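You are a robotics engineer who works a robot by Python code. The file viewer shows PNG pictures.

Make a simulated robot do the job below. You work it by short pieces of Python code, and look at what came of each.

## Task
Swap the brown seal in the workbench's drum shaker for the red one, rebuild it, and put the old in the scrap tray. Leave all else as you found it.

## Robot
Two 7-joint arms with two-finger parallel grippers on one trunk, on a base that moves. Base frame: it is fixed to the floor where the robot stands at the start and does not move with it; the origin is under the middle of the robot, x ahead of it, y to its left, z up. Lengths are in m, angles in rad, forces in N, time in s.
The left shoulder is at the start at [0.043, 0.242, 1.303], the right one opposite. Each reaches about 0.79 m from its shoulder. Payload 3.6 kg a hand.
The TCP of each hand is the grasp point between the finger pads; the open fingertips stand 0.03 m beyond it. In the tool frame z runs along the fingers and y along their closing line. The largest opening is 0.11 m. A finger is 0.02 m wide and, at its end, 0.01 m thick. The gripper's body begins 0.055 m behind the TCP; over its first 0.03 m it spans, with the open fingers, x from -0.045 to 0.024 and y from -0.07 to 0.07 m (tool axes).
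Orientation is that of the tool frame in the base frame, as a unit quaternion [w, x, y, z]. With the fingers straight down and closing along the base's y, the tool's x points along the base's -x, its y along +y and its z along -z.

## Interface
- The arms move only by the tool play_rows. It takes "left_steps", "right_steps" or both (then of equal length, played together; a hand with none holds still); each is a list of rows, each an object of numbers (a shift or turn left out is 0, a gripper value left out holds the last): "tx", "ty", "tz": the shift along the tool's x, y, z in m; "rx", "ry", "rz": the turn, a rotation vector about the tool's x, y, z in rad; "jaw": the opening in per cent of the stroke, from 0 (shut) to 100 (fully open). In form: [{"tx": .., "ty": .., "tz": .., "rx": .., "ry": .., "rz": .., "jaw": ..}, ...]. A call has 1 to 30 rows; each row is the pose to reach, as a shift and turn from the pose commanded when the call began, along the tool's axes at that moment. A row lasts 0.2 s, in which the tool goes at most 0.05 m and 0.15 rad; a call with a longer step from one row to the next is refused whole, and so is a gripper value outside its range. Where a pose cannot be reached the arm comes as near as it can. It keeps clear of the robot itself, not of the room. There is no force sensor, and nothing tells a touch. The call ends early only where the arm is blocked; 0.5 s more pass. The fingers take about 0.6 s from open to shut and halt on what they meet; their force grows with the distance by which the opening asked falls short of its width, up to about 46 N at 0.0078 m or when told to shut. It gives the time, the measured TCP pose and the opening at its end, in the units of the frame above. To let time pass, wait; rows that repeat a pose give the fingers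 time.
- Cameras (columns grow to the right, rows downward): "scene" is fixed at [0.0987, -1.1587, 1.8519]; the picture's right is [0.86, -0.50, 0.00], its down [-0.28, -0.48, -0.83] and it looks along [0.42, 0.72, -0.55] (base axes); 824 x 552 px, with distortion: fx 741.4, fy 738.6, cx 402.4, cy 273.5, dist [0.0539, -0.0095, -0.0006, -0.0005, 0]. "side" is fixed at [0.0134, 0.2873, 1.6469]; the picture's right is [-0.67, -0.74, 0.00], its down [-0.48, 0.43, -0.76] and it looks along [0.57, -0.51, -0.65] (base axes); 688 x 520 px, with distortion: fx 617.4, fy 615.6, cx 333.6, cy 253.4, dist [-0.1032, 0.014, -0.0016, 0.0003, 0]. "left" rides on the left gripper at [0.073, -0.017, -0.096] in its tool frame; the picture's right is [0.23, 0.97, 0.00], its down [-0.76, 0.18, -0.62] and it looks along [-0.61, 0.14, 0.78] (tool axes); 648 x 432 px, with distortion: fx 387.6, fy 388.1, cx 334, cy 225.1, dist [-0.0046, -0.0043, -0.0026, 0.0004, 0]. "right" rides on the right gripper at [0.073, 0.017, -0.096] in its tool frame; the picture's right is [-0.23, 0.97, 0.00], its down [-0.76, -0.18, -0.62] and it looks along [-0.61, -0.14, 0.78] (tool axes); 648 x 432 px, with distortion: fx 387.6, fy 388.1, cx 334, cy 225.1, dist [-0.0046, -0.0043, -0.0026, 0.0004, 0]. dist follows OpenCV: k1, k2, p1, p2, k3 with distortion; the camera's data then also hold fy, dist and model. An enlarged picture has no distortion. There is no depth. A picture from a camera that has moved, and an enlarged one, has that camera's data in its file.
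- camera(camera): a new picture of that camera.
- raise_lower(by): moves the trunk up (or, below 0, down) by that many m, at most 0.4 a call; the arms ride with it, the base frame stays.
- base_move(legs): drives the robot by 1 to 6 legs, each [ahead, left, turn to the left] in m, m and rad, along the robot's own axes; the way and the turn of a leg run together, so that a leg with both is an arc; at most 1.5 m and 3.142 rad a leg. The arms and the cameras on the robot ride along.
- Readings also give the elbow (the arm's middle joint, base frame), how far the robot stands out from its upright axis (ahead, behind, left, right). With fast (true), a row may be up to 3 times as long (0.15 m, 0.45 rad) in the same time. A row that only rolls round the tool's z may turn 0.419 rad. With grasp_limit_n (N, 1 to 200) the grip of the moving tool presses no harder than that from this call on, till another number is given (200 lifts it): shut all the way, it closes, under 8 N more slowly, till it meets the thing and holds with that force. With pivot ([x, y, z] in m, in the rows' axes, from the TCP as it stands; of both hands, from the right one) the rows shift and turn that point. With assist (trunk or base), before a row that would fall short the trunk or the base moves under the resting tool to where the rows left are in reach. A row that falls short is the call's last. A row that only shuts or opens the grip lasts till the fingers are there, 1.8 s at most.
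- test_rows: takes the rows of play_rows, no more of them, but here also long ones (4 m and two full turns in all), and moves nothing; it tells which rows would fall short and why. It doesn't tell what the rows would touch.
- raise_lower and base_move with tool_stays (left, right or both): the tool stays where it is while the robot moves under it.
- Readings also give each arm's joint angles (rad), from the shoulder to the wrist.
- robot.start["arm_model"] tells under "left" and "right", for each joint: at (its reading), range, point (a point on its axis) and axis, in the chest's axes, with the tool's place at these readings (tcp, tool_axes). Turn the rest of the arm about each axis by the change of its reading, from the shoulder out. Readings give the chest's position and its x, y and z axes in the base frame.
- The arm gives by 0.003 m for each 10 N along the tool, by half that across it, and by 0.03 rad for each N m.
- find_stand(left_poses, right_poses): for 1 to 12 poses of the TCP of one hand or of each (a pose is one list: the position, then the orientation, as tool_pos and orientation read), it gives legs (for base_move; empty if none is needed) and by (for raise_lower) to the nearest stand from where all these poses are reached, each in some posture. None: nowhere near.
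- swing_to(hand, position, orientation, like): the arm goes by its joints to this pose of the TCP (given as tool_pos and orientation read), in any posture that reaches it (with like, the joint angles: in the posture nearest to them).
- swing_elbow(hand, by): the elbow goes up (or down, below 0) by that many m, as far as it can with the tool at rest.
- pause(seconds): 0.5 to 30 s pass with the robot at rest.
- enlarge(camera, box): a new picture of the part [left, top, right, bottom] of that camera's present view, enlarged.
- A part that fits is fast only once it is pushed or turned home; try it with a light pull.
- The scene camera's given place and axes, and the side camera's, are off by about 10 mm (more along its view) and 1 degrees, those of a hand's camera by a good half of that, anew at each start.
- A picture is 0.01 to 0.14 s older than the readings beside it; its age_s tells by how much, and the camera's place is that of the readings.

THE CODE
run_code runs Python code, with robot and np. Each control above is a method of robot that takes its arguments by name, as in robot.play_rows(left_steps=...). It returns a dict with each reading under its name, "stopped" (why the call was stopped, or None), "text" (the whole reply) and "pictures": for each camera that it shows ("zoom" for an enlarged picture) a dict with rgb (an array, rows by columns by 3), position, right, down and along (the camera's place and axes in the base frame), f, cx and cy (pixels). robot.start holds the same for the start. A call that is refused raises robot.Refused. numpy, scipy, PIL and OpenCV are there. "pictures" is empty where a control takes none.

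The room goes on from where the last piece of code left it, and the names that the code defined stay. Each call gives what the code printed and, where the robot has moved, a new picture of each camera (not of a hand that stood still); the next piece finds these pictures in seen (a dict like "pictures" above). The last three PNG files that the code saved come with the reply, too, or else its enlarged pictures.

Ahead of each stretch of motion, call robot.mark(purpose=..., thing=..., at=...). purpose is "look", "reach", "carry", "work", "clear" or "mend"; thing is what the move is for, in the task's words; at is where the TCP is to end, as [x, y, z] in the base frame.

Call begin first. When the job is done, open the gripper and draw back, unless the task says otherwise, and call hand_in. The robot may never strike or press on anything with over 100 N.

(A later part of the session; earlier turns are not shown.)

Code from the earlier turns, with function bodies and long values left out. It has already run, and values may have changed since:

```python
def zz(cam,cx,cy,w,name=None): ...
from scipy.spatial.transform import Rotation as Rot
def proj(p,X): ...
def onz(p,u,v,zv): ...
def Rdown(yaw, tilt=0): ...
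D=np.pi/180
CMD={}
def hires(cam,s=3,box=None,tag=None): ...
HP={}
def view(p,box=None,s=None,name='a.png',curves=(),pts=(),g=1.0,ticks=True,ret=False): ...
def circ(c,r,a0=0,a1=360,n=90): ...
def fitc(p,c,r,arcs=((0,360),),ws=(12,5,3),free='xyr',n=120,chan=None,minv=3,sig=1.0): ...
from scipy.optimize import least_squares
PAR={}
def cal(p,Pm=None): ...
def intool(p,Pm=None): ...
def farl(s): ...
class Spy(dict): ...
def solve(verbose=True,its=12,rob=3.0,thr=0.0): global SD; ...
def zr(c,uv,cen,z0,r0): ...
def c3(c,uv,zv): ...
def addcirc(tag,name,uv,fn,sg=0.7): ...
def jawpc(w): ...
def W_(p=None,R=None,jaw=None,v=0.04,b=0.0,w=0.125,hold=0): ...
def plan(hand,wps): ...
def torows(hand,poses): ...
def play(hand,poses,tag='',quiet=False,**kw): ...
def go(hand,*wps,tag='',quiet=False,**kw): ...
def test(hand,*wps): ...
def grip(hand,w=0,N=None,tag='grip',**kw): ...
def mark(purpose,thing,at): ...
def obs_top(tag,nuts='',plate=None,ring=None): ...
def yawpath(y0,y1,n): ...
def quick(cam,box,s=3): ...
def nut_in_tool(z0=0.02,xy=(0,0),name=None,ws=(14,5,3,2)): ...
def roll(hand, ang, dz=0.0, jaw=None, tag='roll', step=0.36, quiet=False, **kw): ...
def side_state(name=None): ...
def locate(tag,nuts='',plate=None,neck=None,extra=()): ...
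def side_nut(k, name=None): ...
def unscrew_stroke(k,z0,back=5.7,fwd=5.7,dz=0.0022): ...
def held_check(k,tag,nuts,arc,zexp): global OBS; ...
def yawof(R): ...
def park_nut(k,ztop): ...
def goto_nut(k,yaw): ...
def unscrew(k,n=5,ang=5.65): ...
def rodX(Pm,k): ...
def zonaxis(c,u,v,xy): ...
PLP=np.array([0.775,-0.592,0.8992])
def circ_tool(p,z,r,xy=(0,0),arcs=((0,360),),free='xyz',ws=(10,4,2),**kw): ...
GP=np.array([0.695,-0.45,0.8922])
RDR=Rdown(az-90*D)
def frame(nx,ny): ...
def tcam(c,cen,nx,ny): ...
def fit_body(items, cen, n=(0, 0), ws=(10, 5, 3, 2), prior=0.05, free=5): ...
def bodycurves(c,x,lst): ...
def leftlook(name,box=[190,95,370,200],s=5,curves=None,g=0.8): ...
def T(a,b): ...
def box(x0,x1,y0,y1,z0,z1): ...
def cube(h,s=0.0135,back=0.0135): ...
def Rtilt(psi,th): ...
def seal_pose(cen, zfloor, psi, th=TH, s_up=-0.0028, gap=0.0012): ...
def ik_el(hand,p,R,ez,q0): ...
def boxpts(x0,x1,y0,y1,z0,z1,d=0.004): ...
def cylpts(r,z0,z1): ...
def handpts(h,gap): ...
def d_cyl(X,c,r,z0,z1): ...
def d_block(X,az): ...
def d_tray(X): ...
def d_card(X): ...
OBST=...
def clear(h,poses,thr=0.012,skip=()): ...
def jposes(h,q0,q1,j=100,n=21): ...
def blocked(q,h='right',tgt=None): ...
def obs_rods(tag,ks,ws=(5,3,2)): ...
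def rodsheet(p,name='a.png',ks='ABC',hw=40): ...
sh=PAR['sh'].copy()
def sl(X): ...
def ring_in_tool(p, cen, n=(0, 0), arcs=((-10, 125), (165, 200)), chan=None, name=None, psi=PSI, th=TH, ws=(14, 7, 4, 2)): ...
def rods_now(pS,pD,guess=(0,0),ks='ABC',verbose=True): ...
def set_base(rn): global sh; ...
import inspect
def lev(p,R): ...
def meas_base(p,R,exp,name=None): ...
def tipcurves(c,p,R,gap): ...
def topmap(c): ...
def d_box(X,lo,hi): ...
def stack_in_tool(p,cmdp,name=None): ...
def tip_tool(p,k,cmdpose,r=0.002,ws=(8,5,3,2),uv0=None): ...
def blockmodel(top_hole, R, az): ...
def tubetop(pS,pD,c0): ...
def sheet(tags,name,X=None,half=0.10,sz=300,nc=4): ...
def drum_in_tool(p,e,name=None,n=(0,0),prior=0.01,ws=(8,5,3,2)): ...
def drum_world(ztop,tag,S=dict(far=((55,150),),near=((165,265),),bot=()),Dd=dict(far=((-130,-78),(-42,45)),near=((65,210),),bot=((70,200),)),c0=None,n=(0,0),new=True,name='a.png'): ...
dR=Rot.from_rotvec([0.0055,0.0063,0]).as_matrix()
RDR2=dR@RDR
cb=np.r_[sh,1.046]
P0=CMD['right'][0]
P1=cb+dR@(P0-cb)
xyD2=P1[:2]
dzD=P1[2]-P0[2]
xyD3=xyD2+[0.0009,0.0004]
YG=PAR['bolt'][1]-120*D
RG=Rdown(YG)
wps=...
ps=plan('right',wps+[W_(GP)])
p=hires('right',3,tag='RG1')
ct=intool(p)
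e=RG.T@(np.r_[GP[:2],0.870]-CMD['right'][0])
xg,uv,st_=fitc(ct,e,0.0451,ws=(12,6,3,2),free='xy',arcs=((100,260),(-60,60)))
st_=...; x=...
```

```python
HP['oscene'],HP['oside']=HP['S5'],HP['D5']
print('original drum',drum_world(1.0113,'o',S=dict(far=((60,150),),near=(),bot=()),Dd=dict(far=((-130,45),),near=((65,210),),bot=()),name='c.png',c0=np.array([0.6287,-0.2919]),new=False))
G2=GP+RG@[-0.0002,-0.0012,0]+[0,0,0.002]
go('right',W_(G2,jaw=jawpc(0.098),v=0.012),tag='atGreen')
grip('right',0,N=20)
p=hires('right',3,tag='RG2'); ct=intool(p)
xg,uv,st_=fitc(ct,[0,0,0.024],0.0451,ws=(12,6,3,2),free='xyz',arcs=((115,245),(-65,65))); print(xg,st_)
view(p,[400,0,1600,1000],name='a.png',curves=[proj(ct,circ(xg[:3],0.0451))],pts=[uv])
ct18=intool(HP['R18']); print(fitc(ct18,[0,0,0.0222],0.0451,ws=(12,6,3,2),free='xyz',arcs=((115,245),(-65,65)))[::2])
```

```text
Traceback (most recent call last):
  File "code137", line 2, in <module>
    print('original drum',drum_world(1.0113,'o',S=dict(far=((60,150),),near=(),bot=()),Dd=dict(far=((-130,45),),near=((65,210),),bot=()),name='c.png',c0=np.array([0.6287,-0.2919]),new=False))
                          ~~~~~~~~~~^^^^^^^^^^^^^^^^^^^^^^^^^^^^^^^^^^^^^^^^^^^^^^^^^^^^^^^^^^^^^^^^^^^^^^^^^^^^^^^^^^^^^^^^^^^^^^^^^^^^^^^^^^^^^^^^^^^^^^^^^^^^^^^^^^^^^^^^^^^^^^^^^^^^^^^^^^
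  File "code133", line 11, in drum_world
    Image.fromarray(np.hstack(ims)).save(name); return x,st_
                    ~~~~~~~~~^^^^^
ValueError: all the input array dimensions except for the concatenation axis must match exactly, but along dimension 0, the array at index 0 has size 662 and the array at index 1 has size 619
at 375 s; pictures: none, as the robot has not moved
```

```python
def hcat(ims):
    h=max(i.shape[0] for i in ims); return np.hstack([np.pad(i,((0,h-i.shape[0]),(0,0),(0,0))) for i in ims])
exec(inspect.getsource(drum_world).replace('np.hstack(ims)','hcat(ims)'))
print('original drum',drum_world(1.0113,'o',S=dict(far=((60,150),),near=(),bot=()),Dd=dict(far=((-130,45),),near=((65,210),),bot=()),name='c.png',c0=np.array([0.6287,-0.2919]),new=False))
G2=GP+RG@[-0.0002,-0.0012,0]+[0,0,0.002]
go('right',W_(G2,jaw=jawpc(0.098),v=0.012),tag='atGreen')
grip('right',0,N=20)
p=hires('right',3,tag='RG2'); ct=intool(p)
xg,uv,st_=fitc(ct,[0,0,0.024],0.0451,ws=(12,6,3,2),free='xyz',arcs=((115,245),(-65,65))); print(xg,st_)
view(p,[400,0,1600,1000],name='a.png',curves=[proj(ct,circ(xg[:3],0.0451))],pts=[uv])
ct18=intool(HP['R18']); print(fitc(ct18,[0,0,0.0222],0.0451,ws=(12,6,3,2),free='xyz',arcs=((115,245),(-65,65)))[::2])
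```

```text
original drum (array([ 0.6287, -0.2909,  1.0118, -0.0013,  0.0024]), (137, 137, 0.28))
atGreen right t 377.1 pos [ 0.6932 -0.4489  0.8945] err mm [-0.7  0.7  0.3] rot err mrad [1. 3. 2.] gap 0.0985 q [ 1.75  0.53 -2.02  1.69 -1.96  1.36 -0.28] elbow [ 0.56 -0.68  1.2 ] chest z 1.2038
grip right t 378.1 pos [ 0.6935 -0.4492  0.895 ] err mm [-0.4  0.4  0.8] rot err mrad [1. 3. 4.] gap 0.0894 q [ 1.75  0.53 -2.02  1.69 -1.96  1.36 -0.28] elbow [ 0.56 -0.68  1.2 ] chest z 1.2038
[-0.0004 -0.      0.0253  0.0451] (82, 85, 0.26)
(array([-0.0002,  0.0005,  0.0217,  0.0451]), (83, 85, 0.34))
at 378 s; pictures: scene, right, side, c.png, a.png
```

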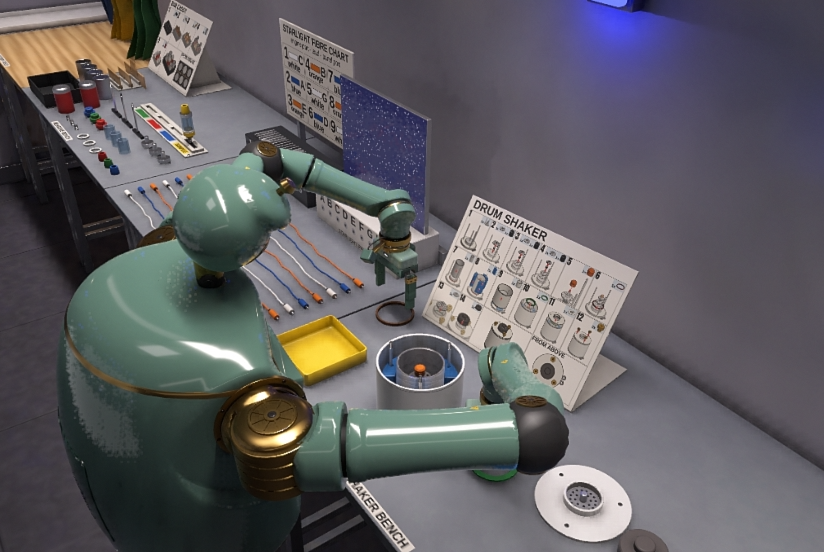

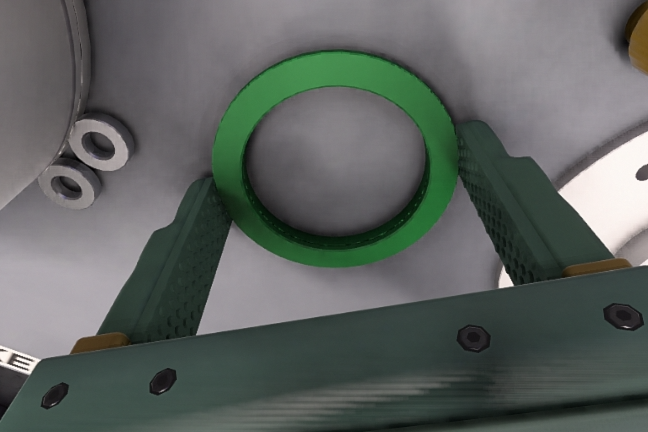

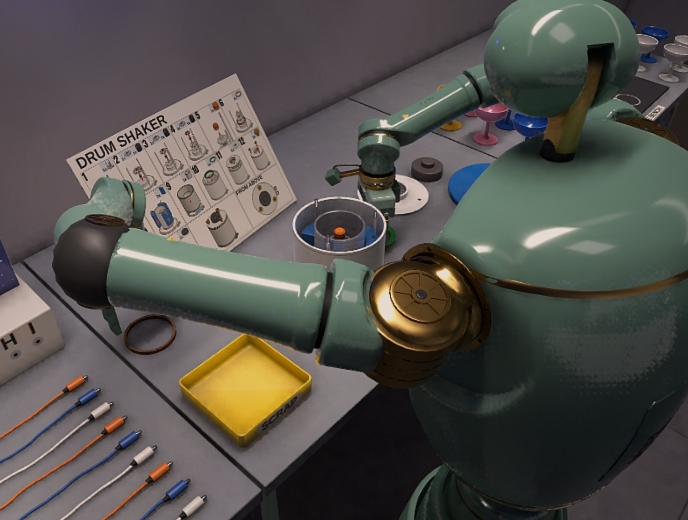

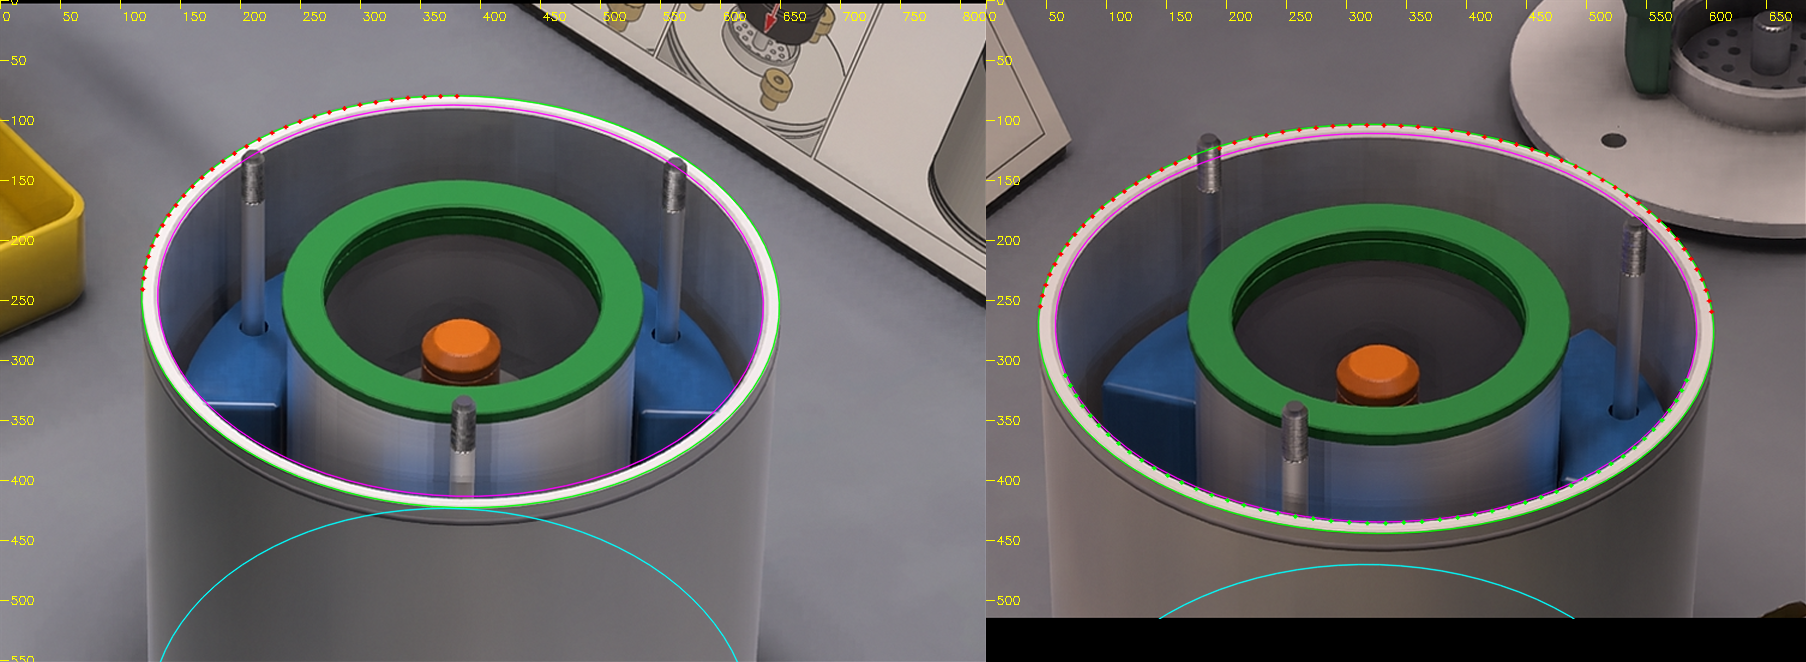

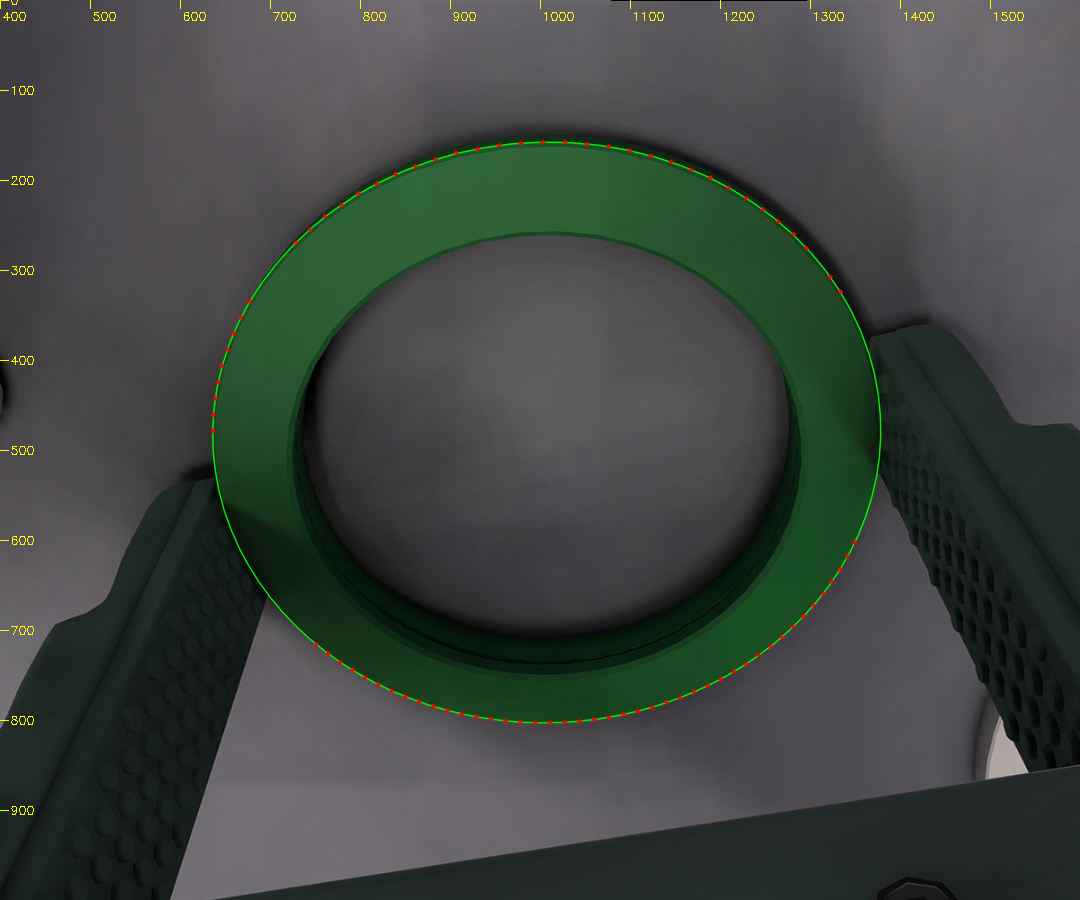

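```python
tc=np.array([0.6304,-0.2937]); xyG=tc-(RG@np.r_[xg[:2],0])[:2]
mark('carry','green ring',np.r_[xyG,1.037])
wps=[W_(G2+[0,0,0.02],v=0.015,b=0.008),W_(np.r_[G2[:2],1.092],v=0.04,b=0.025),W_(np.r_[xyG,1.088],v=0.035,b=0.008),W_(np.r_[xyG,1.050],v=0.014)]
ps=plan('right',wps)
for i,(P,R,j) in enumerate(ps):
    rp=circ(P-[0,0,0.035],0.0451,n=90); d=min((f(rp).min(),n) for n,f in OBST.items() if n not in('bench',))
    if d[0]<0.02: print(i,round(d[0]*1e3,1),d[1],end='; ')
go('right',*wps,tag='greenOver')
p=hires('right',3,tag='RG3'); ct=intool(p)
xg2,uv,st_=fitc(ct,xg[:3],0.0451,ws=(8,4,3,2),free='xyz',arcs=((115,245),(-65,65))); print(xg2,st_)
e=RG.T@(np.r_[sh,0.9705]-CMD['right'][0]); xd,uv2,st_=fitc(ct,e,0.022,ws=(8,4,2),free='xy',arcs=((-60,120),(240,300))); print('disc',xd,st_,e)
view(p,[400,0,1600,1000],name='a.png',curves=[proj(ct,circ(xg2[:3],0.0451)),proj(ct,circ(xd[:3],0.022))],pts=[uv,uv2])
pD=hires('side',6,[285,170,399,270],tag='D60'); cD=cal(pD)
xs_,uv,st_=fitc(cD,np.r_[tc,1.050-0.0253],0.0451,ws=(6,4,2),free='xy',arcs=((-10,100),(170,300))); print('side: ring - tube',(xs_[:2]-tc)*1e3,st_)
view(pD,name='b.png',curves=[proj(cD,circ(xs_[:3],0.0451)),proj(cD,circ(np.r_[tc,1.0075],0.044))],pts=[uv])
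```

```text
11 14.0 rodB; 12 10.9 drum; 13 4.0 drum; greenOver right t 381.3 pos [ 0.6325 -0.2938  1.0506] err mm [ 1.9 -0.5  0.6] rot err mrad [2. 4. 2.] gap 0.0894 q [ 2.04  0.19 -1.81  1.73 -1.75  1.62 -0.06] elbow [ 0.58 -0.57  1.29] chest z 1.2025
[-0.0004 -0.      0.0253  0.0451] (82, 84, 0.3)
disc [-0.002  -0.0009  0.0795  0.022 ] (30, 34, 0.36) [-0.0003 -0.001   0.0795]
side: ring - tube [2.1849 0.0055] (70, 74, 0.43)
at 381 s; pictures: scene, right, side, a.png, b.png
```

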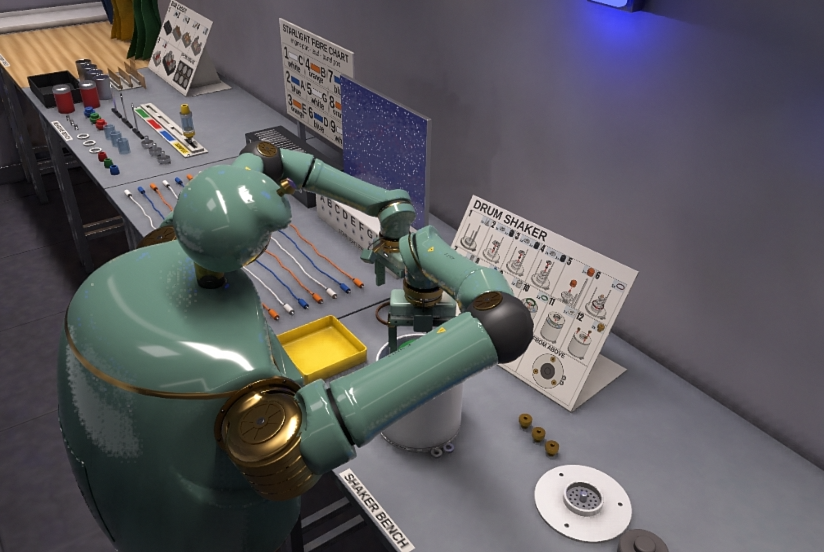

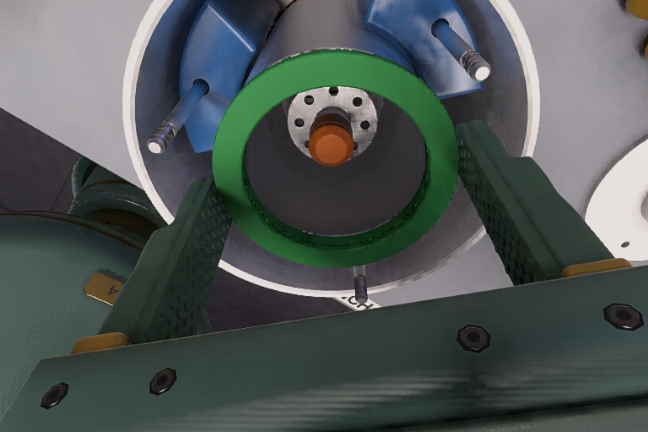

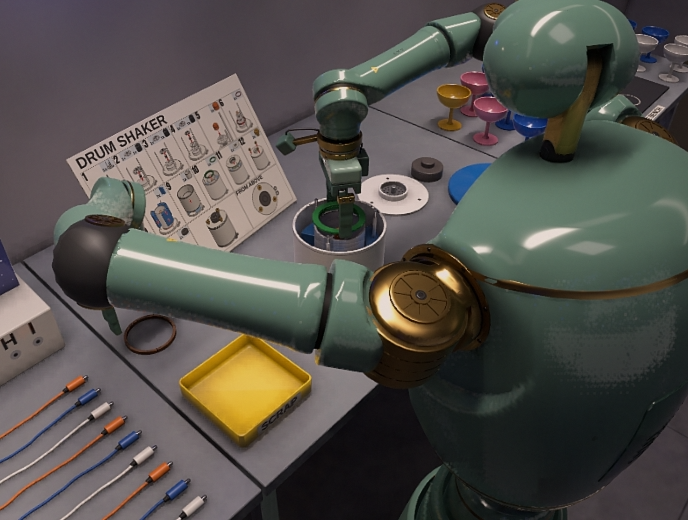

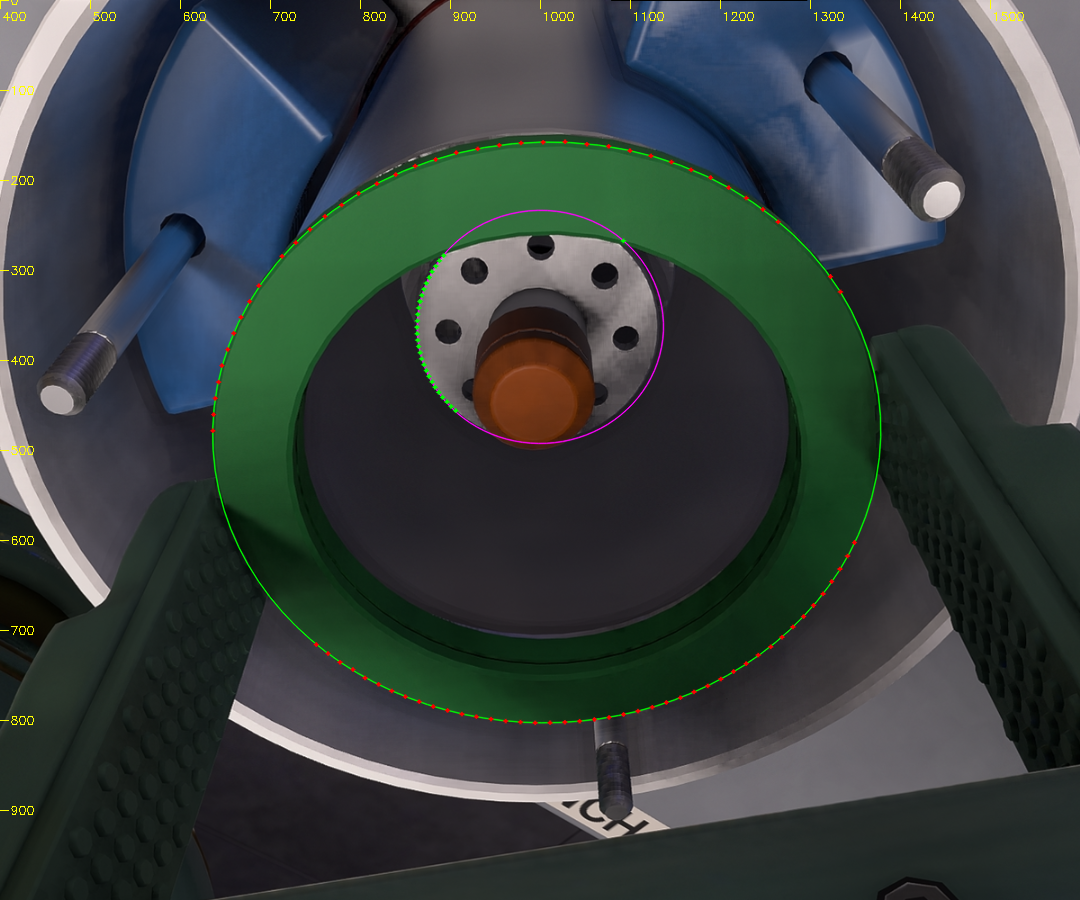

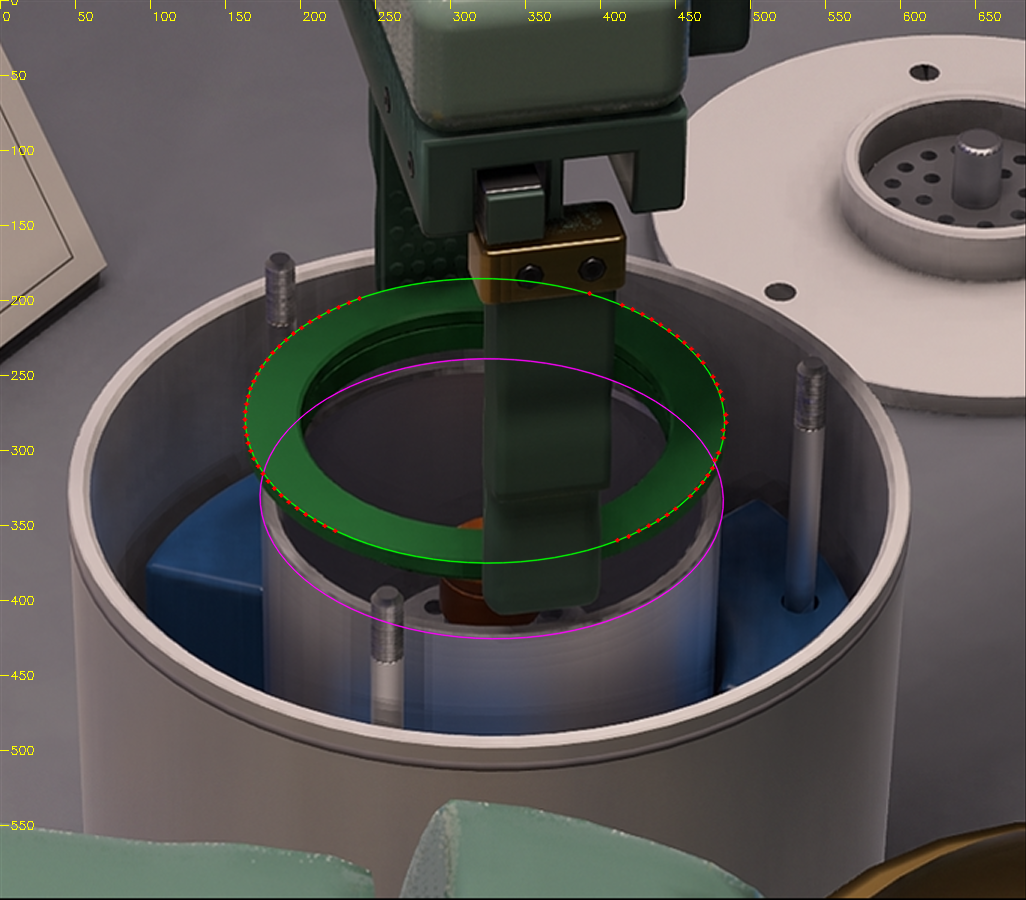

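```python
def tips_uv(p,ks,cmdpose,guess=None):
    ct=intool(p); out={}
    for k in ks:
        x,st_,e=tip_tool(p,k,cmdpose,uv0=None if guess is None else guess.get(k))
        if st_[0]>=24 and st_[2]<0.45: out[k]=proj(ct,x)[0]
        print(k,np.round(proj(ct,x)[0],1),st_,end=' | ')
    print(); return out
def hand_from_rods(p,uvs,cmdpose):
    ct=intool(p); P,R=cmdpose
    def f(v):
        R2=Rot.from_rotvec(v[3:]).as_matrix()@R
        return np.r_[np.concatenate([(proj(ct,R2.T@(rodX(PAR,k)-P-v[:3]))[0]-uv)/0.7 for k,uv in uvs.items()]),v[3:]/0.003,v[:3]/0.003]
    s=least_squares(f,np.zeros(6),x_scale=1e-3); return s.x,s.fun
uvs=tips_uv(p,'ABC',CMD['right'],guess=dict(A=(462,443),B=(1443,222),C=(1086,895)))
v,res_=hand_from_rods(p,uvs,CMD['right']); print((v*1e3).round(2),res_.round(1))
cen=CMD['right'][0]+v[:3]+Rot.from_rotvec(v[3:]).as_matrix()@RG@np.r_[xg[:2],0.035]; print('spigot - tube',(cen[:2]-tc)*1e3,cen[2])
```

```text
A [463. 444.] (40, 40, 0.15) | B [1445.9  221.8] (39, 40, 0.22) | C [1089.7  891.9] (13, 16, 0.49) | 
[1.91 0.76 1.03 0.67 1.01 3.11] [ 0.   0.3 -0.  -0.2  0.2  0.3  1.   0.6  0.3  0.3]
spigot - tube [1.8744 0.7784] 1.0160260574418871
at 381 s; pictures: none, as the robot has not moved
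```

```python
def where(tag,ks='AB',guess=None,vprev=np.zeros(6)):
    p=hires('right',3,tag=tag); P,R=CMD['right']
    uvs=tips_uv(p,ks,(P+vprev[:3],Rot.from_rotvec(vprev[3:]).as_matrix()@R),guess); v,r_=hand_from_rods(p,uvs,CMD['right']); print('hand err',(v*1e3).round(2),np.abs(r_).max().round(1)); return p,v
xyG2=xyG+[-0.0017,-0.0006]
go('right',W_(np.r_[xyG2,1.044],v=0.003),tag='greenTrim')
p,v=where('RG4',vprev=v)
cen=CMD['right'][0]+v[:3]+Rot.from_rotvec(v[3:]).as_matrix()@RG@np.r_[xg[:2],0.035]; off=cen[:2]-tc; print('spigot - tube',off*1e3,cen[2])
if np.linalg.norm(off)<0.0012:
    xyG3=xyG2-off*0.6; mark('work','green ring',np.r_[xyG3,1.036])
    go('right',W_(np.r_[xyG3,1.0350],v=0.003),tag='greenSeat')
    p,v=where('RG5',vprev=v); ct=intool(p)
    xg2,uv,st_=fitc(ct,xg[:3],0.0451,ws=(8,4,3,2),free='xyz',arcs=((115,245),(-65,65))); print(xg2,st_,'ring top z',CMD['right'][0][2]+v[2]-xg2[2])
    pD=hires('side',6,[285,170,399,270],tag='D61'); view(pD,name='b.png')
```

```text
greenTrim right t 382.4 pos [ 0.6295 -0.2939  1.0459] err mm [0.6 0.  1.9] rot err mrad [1. 3. 4.] gap 0.0894 q [ 2.02  0.19 -1.82  1.74 -1.76  1.61 -0.04] elbow [ 0.57 -0.57  1.29] chest z 1.2025
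A [450.8 446. ] (40, 40, 0.12) | B [1485.4  213.6] (37, 39, 0.23) | 
hand err [0.87 0.47 1.5  0.91 1.42 4.29] 1.4
spigot - tube [-0.8827 -0.101 ] 1.0104998188116443
greenSeat right t 383.7 pos [ 0.6305 -0.2938  1.0363] err mm [1.  0.1 1.3] rot err mrad [ 3. -1.  2.] gap 0.0894 q [ 2.01  0.19 -1.83  1.74 -1.77  1.59 -0.03] elbow [ 0.58 -0.57  1.29] chest z 1.2026
A [421.9 491.1] (40, 40, 0.19) | B [1509.7  248.5] (37, 38, 0.36) | 
hand err [0.98 0.77 2.46 0.49 0.67 1.84] 0.8
[-0.0004 -0.      0.0253  0.0451] (83, 84, 0.32) ring top z 1.0121891424978007
at 384 s; pictures: scene, right, side, b.png
```

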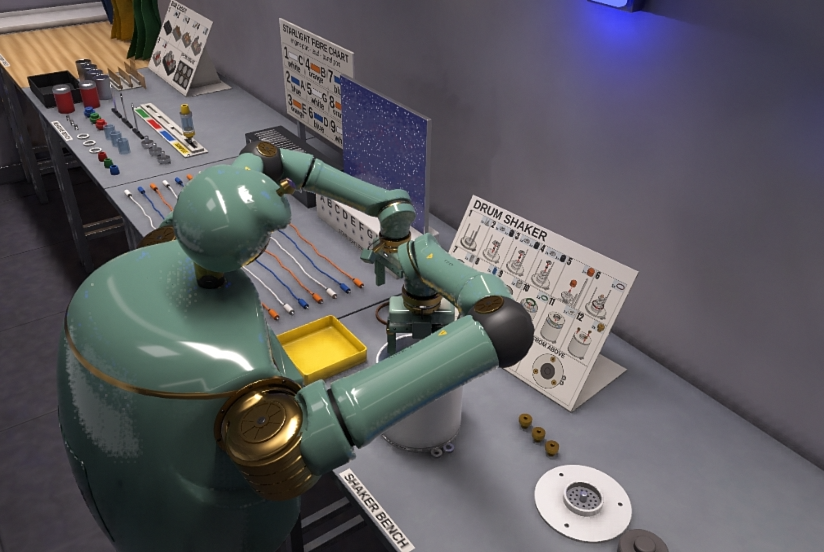

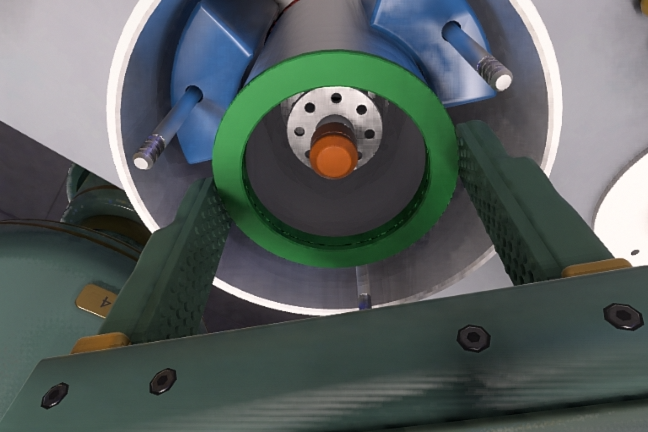

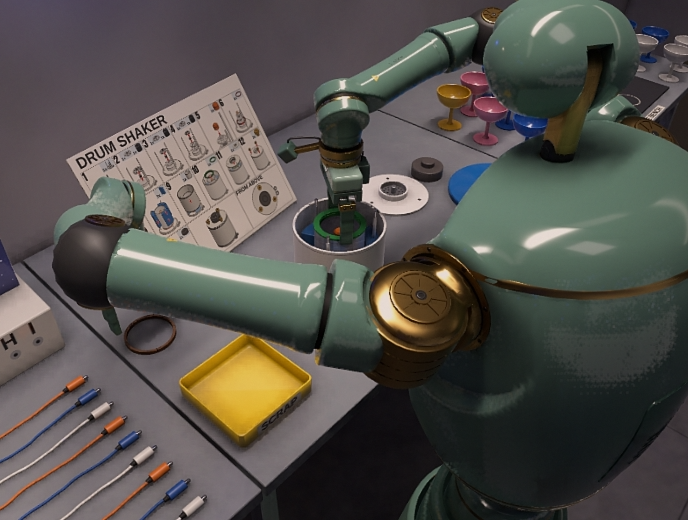

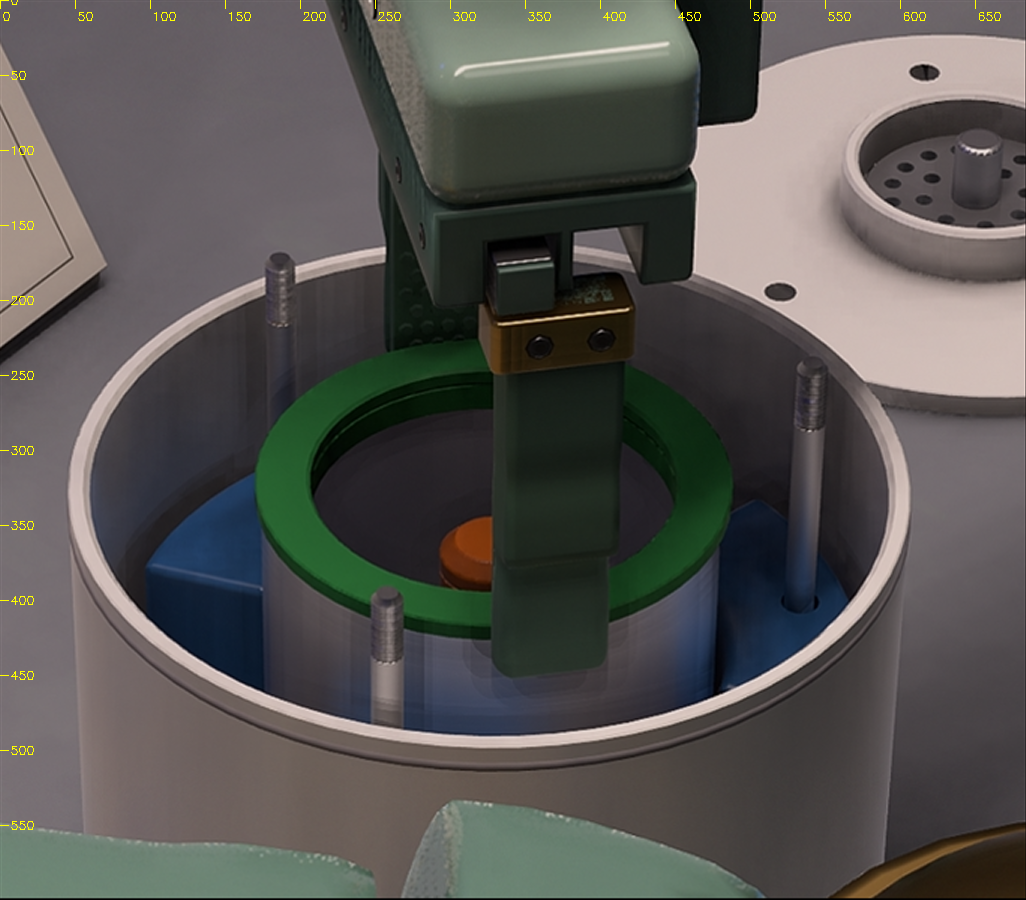

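```python
RP2=Rdown(-155*D)
mark('clear','green ring',np.r_[xyG3,1.085])
grip('right',0.097)
wps=[W_(np.r_[xyG3,1.088],v=0.02,b=0.012),W_(np.array([0.735,-0.50,1.075]),Rdown(-145*D),jawpc(0.084),v=0.04,b=0.06),W_(PLP+[0,0,0.09],RP2,v=0.04,b=0.03),W_(PLP+[0,0,0.035],v=0.025)]
ps=plan('right',wps+[W_(PLP)]); clear('right',ps[4:],0.025); test('right',*wps,W_(PLP))
mark('reach','top plate',PLP)
go('right',*wps,tag='prePlate')
pS=hires('scene',6,[340,320,477,420],tag='S62'); pD=hires('side',6,[285,170,399,270],tag='D62')
def greentop(pS,pD,c0):
    its=[(cal(p),0,0.0451,arcs) for p,arcs in((pS,((-20,140),)),(pD,((-130,30),))) if p is not None]
    x,E,st_=fit_body(its,np.r_[c0,1.0115],ws=(6,4,2),prior=0.01); return x,st_
print('green before',greentop(HP['S5'],HP['D5'],np.array([0.6287,-0.2919]))); print('green now',greentop(pS,pD,tc))
rn=rods_now(pS,pD)
p=hires('right',3,tag='RP1'); ct=intool(p); e=RP2.T@(np.r_[PLP[:2],0.8992-0.019]-CMD['right'][0])
xn,uv,st_=fitc(ct,e,0.033,ws=(10,6,3,2),free='xy',arcs=((100,260),)); print(xn,st_,e)
view(p,[200,0,1800,1100],name='a.png',curves=[proj(ct,circ(xn[:3],0.033))],pts=[uv])
view(HP['R14'],[200,0,1800,1100],name='b.png'); view(HP['R12'],[200,0,1800,1100],name='c.png')
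```

```text
grip right t 384.4 pos [ 0.6294 -0.2939  1.036 ] err mm [-0.1 -0.   1. ] rot err mrad [ 3. -1.  2.] gap 0.0972 q [ 2.01  0.19 -1.83  1.75 -1.78  1.59 -0.02] elbow [ 0.57 -0.57  1.29] chest z 1.2025
{('tip', 'plate'): (np.float64(2.2), 11), ('tip', 'bench'): (np.float64(9.2), 11), ('finger', 'plate'): (np.float64(12.2), 11)}
every row is in reach
prePlate right t 387.9 pos [ 0.773  -0.5913  0.9347] err mm [-2.   0.7  0.5] rot err mrad [ 1.  4. -1.] gap 0.084 q [ 1.84  0.69 -2.05  1.34 -1.78  1.44 -0.26] elbow [ 0.53 -0.72  1.22] chest z 1.2013
green before (array([ 0.6287, -0.2919,  1.0118, -0.0008,  0.0016]), (108, 108, 0.13))
green now (array([ 0.63  , -0.2938,  1.0118,  0.0011,  0.0006]), (108, 108, 0.15))
A [array([ 0.1, -0.1]), array([ 0., -0.])]
B [array([-0. , -0.2]), array([-0.2,  0.1])]
C [array([0.1, 0.2]), array([ 0.2, -0.1])]
[0.0014 0.0008 0.054  0.033 ] (24, 29, 0.54) [0.    0.    0.054]
at 388 s; pictures: scene, right, side, a.png, b.png, c.png
```

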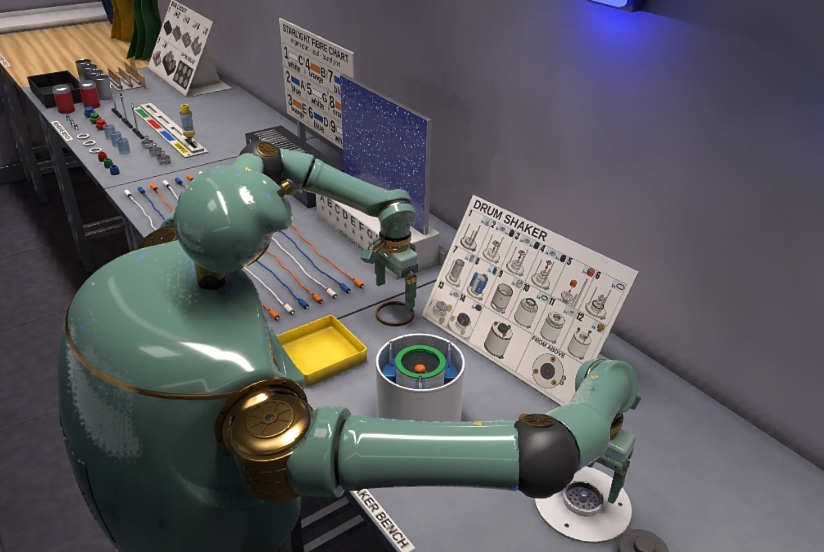

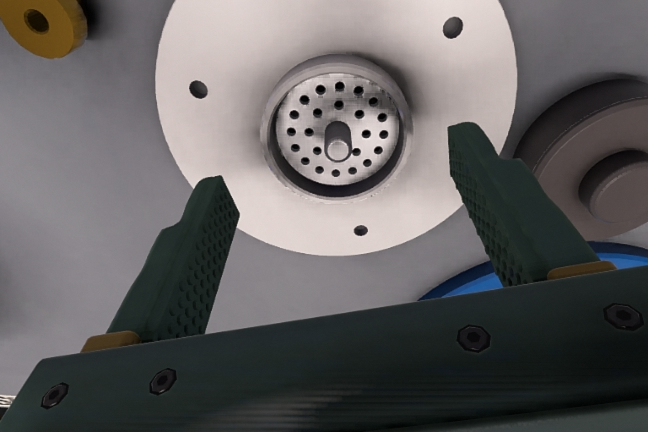

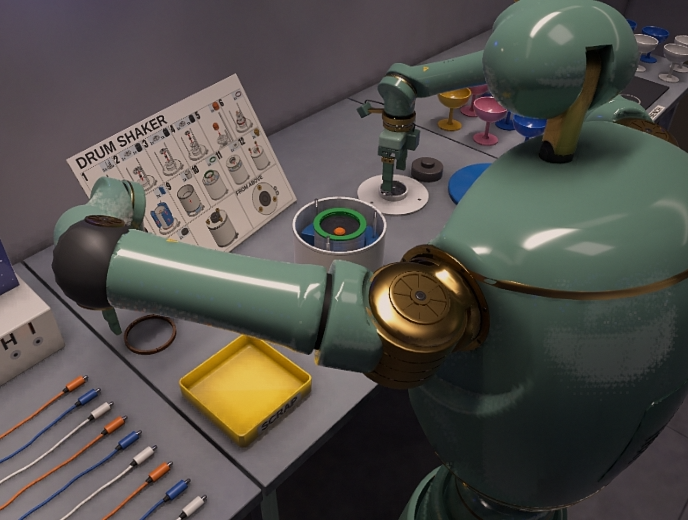

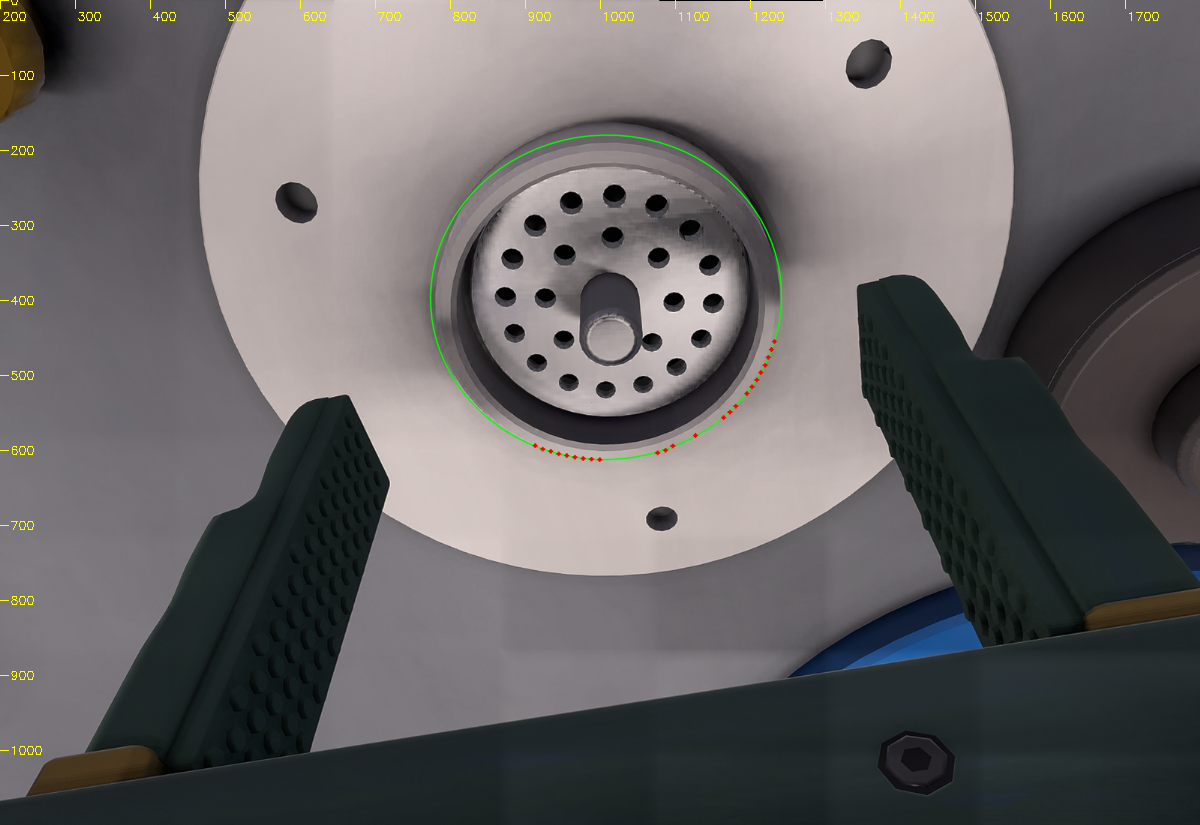

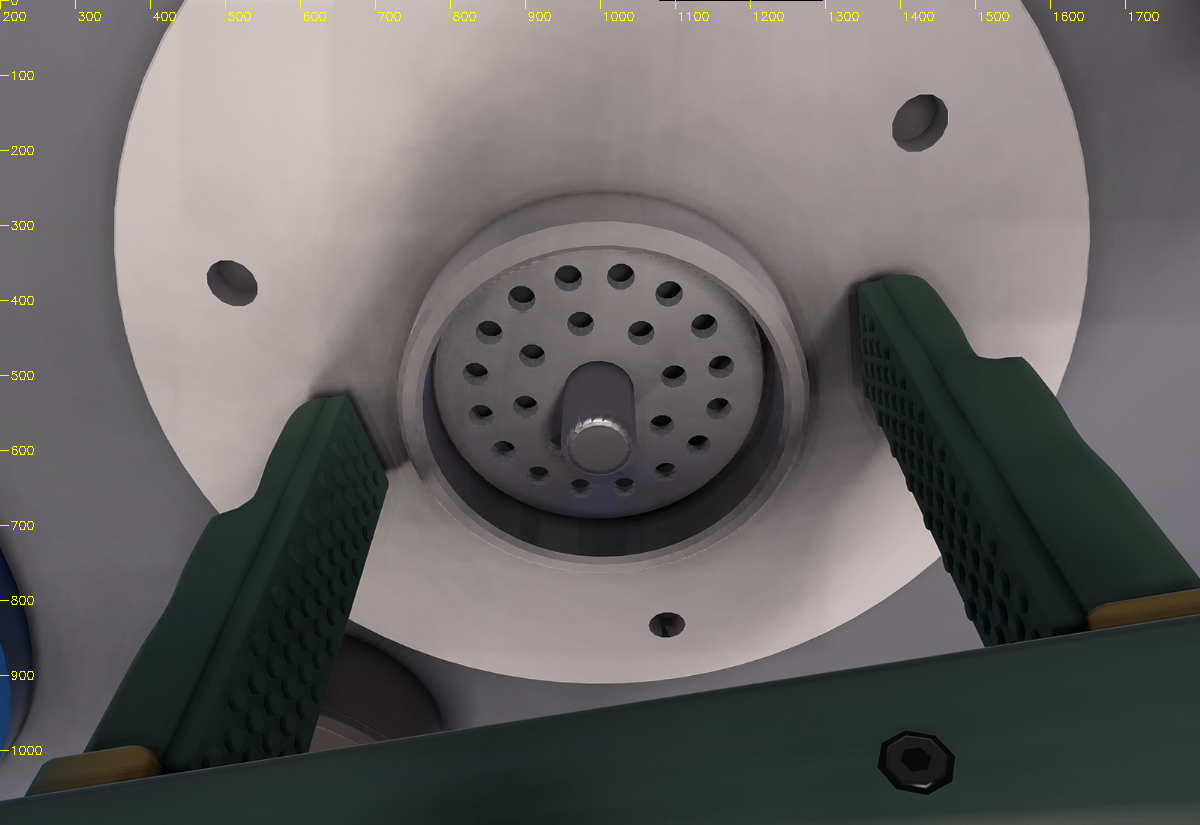

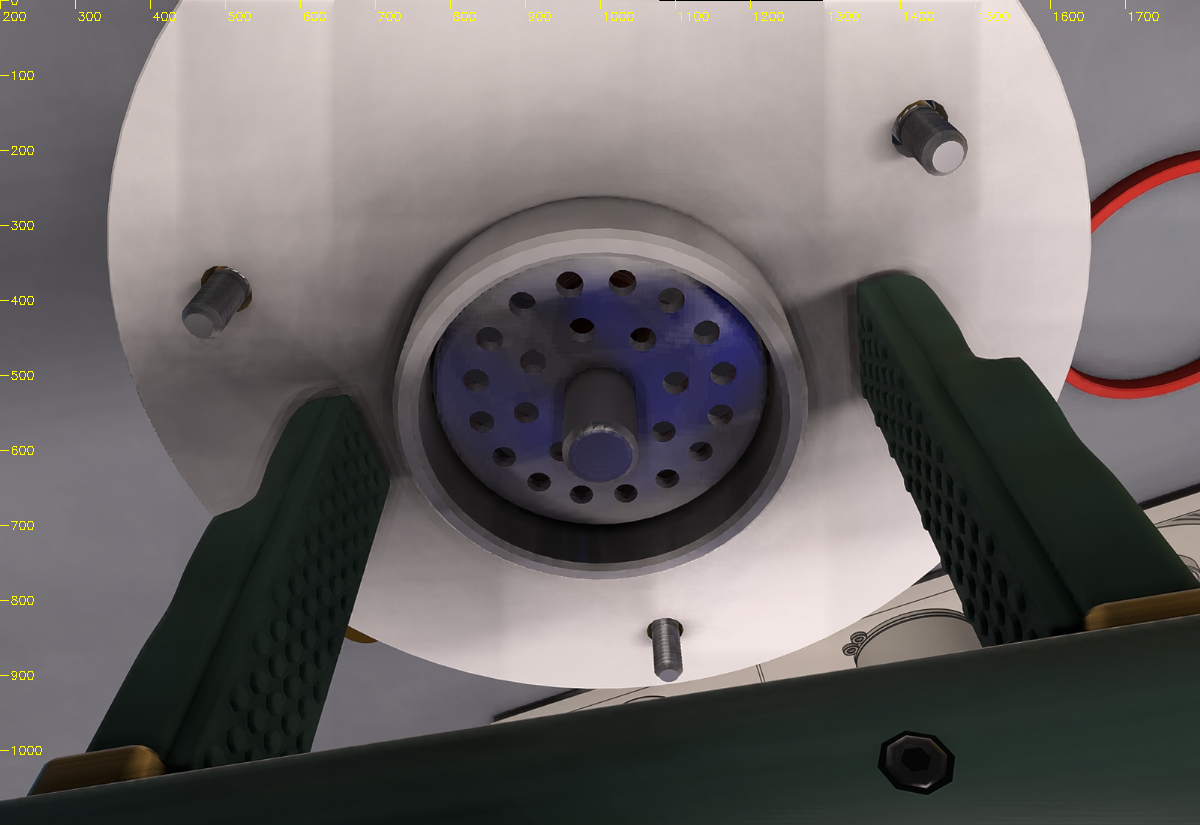

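```python
def plate_in_tool(p,guess,z0):
    ct=intool(p); U=[]
    for uv in guess:
        x,_,st_=fitc(ct,onz(ct,*uv,z0),0.00375,ws=(8,5,3,2),free='xy',n=60); U.append(proj(ct,x[:3])[0])
    az=np.array([-60,60,180])*D
    def H(v): return np.c_[0.0619*np.cos(az+v[3]),0.0619*np.sin(az+v[3]),np.zeros(3)]@frame(v[4],v[5]).T+v[:3]
    s=least_squares(lambda v:np.r_[(proj(ct,H(v))-U).ravel()/0.5,v[4:]/0.004],[0,0,z0,0,0,0],x_scale=1e-3)
    return s.x,H(s.x),np.abs(s.fun).max().round(1),np.array(U)
vp,Hh,r_,U=plate_in_tool(p,[(595,269),(1357,85),(1081,691)],0.067); print((vp*1e3).round(2),r_)
PL2=PLP+RP2@np.r_[vp[:2],0]*0.8; PL2[2]=CMD['right'][0][2]-(vp[2]-0.0325); print(PL2)
go('right',W_(PL2,jaw=jawpc(0.076),v=0.012),tag='atPlate')
grip('right',0,N=40)
p=hires('right',3,tag='RP2'); vp,Hh,r_,U=plate_in_tool(p,[(508,377),(1426,163),(1089,833)],0.0325); print((vp*1e3).round(2),r_,U)
view(p,[200,0,1800,1100],name='a.png',pts=[U])
```

```text
[-0.09  0.84 68.84  4.99  2.75 -0.25] 0.7
[ 0.7752 -0.5926  0.8979]
atPlate right t 389.6 pos [ 0.7776 -0.5913  0.8975] err mm [ 2.4  1.3 -0.4] rot err mrad [-4.  1. -1.] gap 0.0759 q [ 1.76  0.67 -2.04  1.3  -1.8   1.38 -0.24] elbow [ 0.54 -0.71  1.2 ] chest z 1.2013
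grip right t 390.7 pos [ 0.7779 -0.5909  0.897 ] err mm [ 2.7  1.7 -0.9] rot err mrad [-4. -1. -1.] gap 0.0648 q [ 1.76  0.67 -2.04  1.3  -1.8   1.37 -0.24] elbow [ 0.54 -0.71  1.2 ] chest z 1.2012
[-0.96 -0.14 32.59  1.23 -0.23 -0.4 ] 0.2 [[ 509.7715  387.3334]
 [1431.6355  170.5928]
 [1092.3789  839.486 ]]
at 391 s; pictures: scene, right, side, a.png
```

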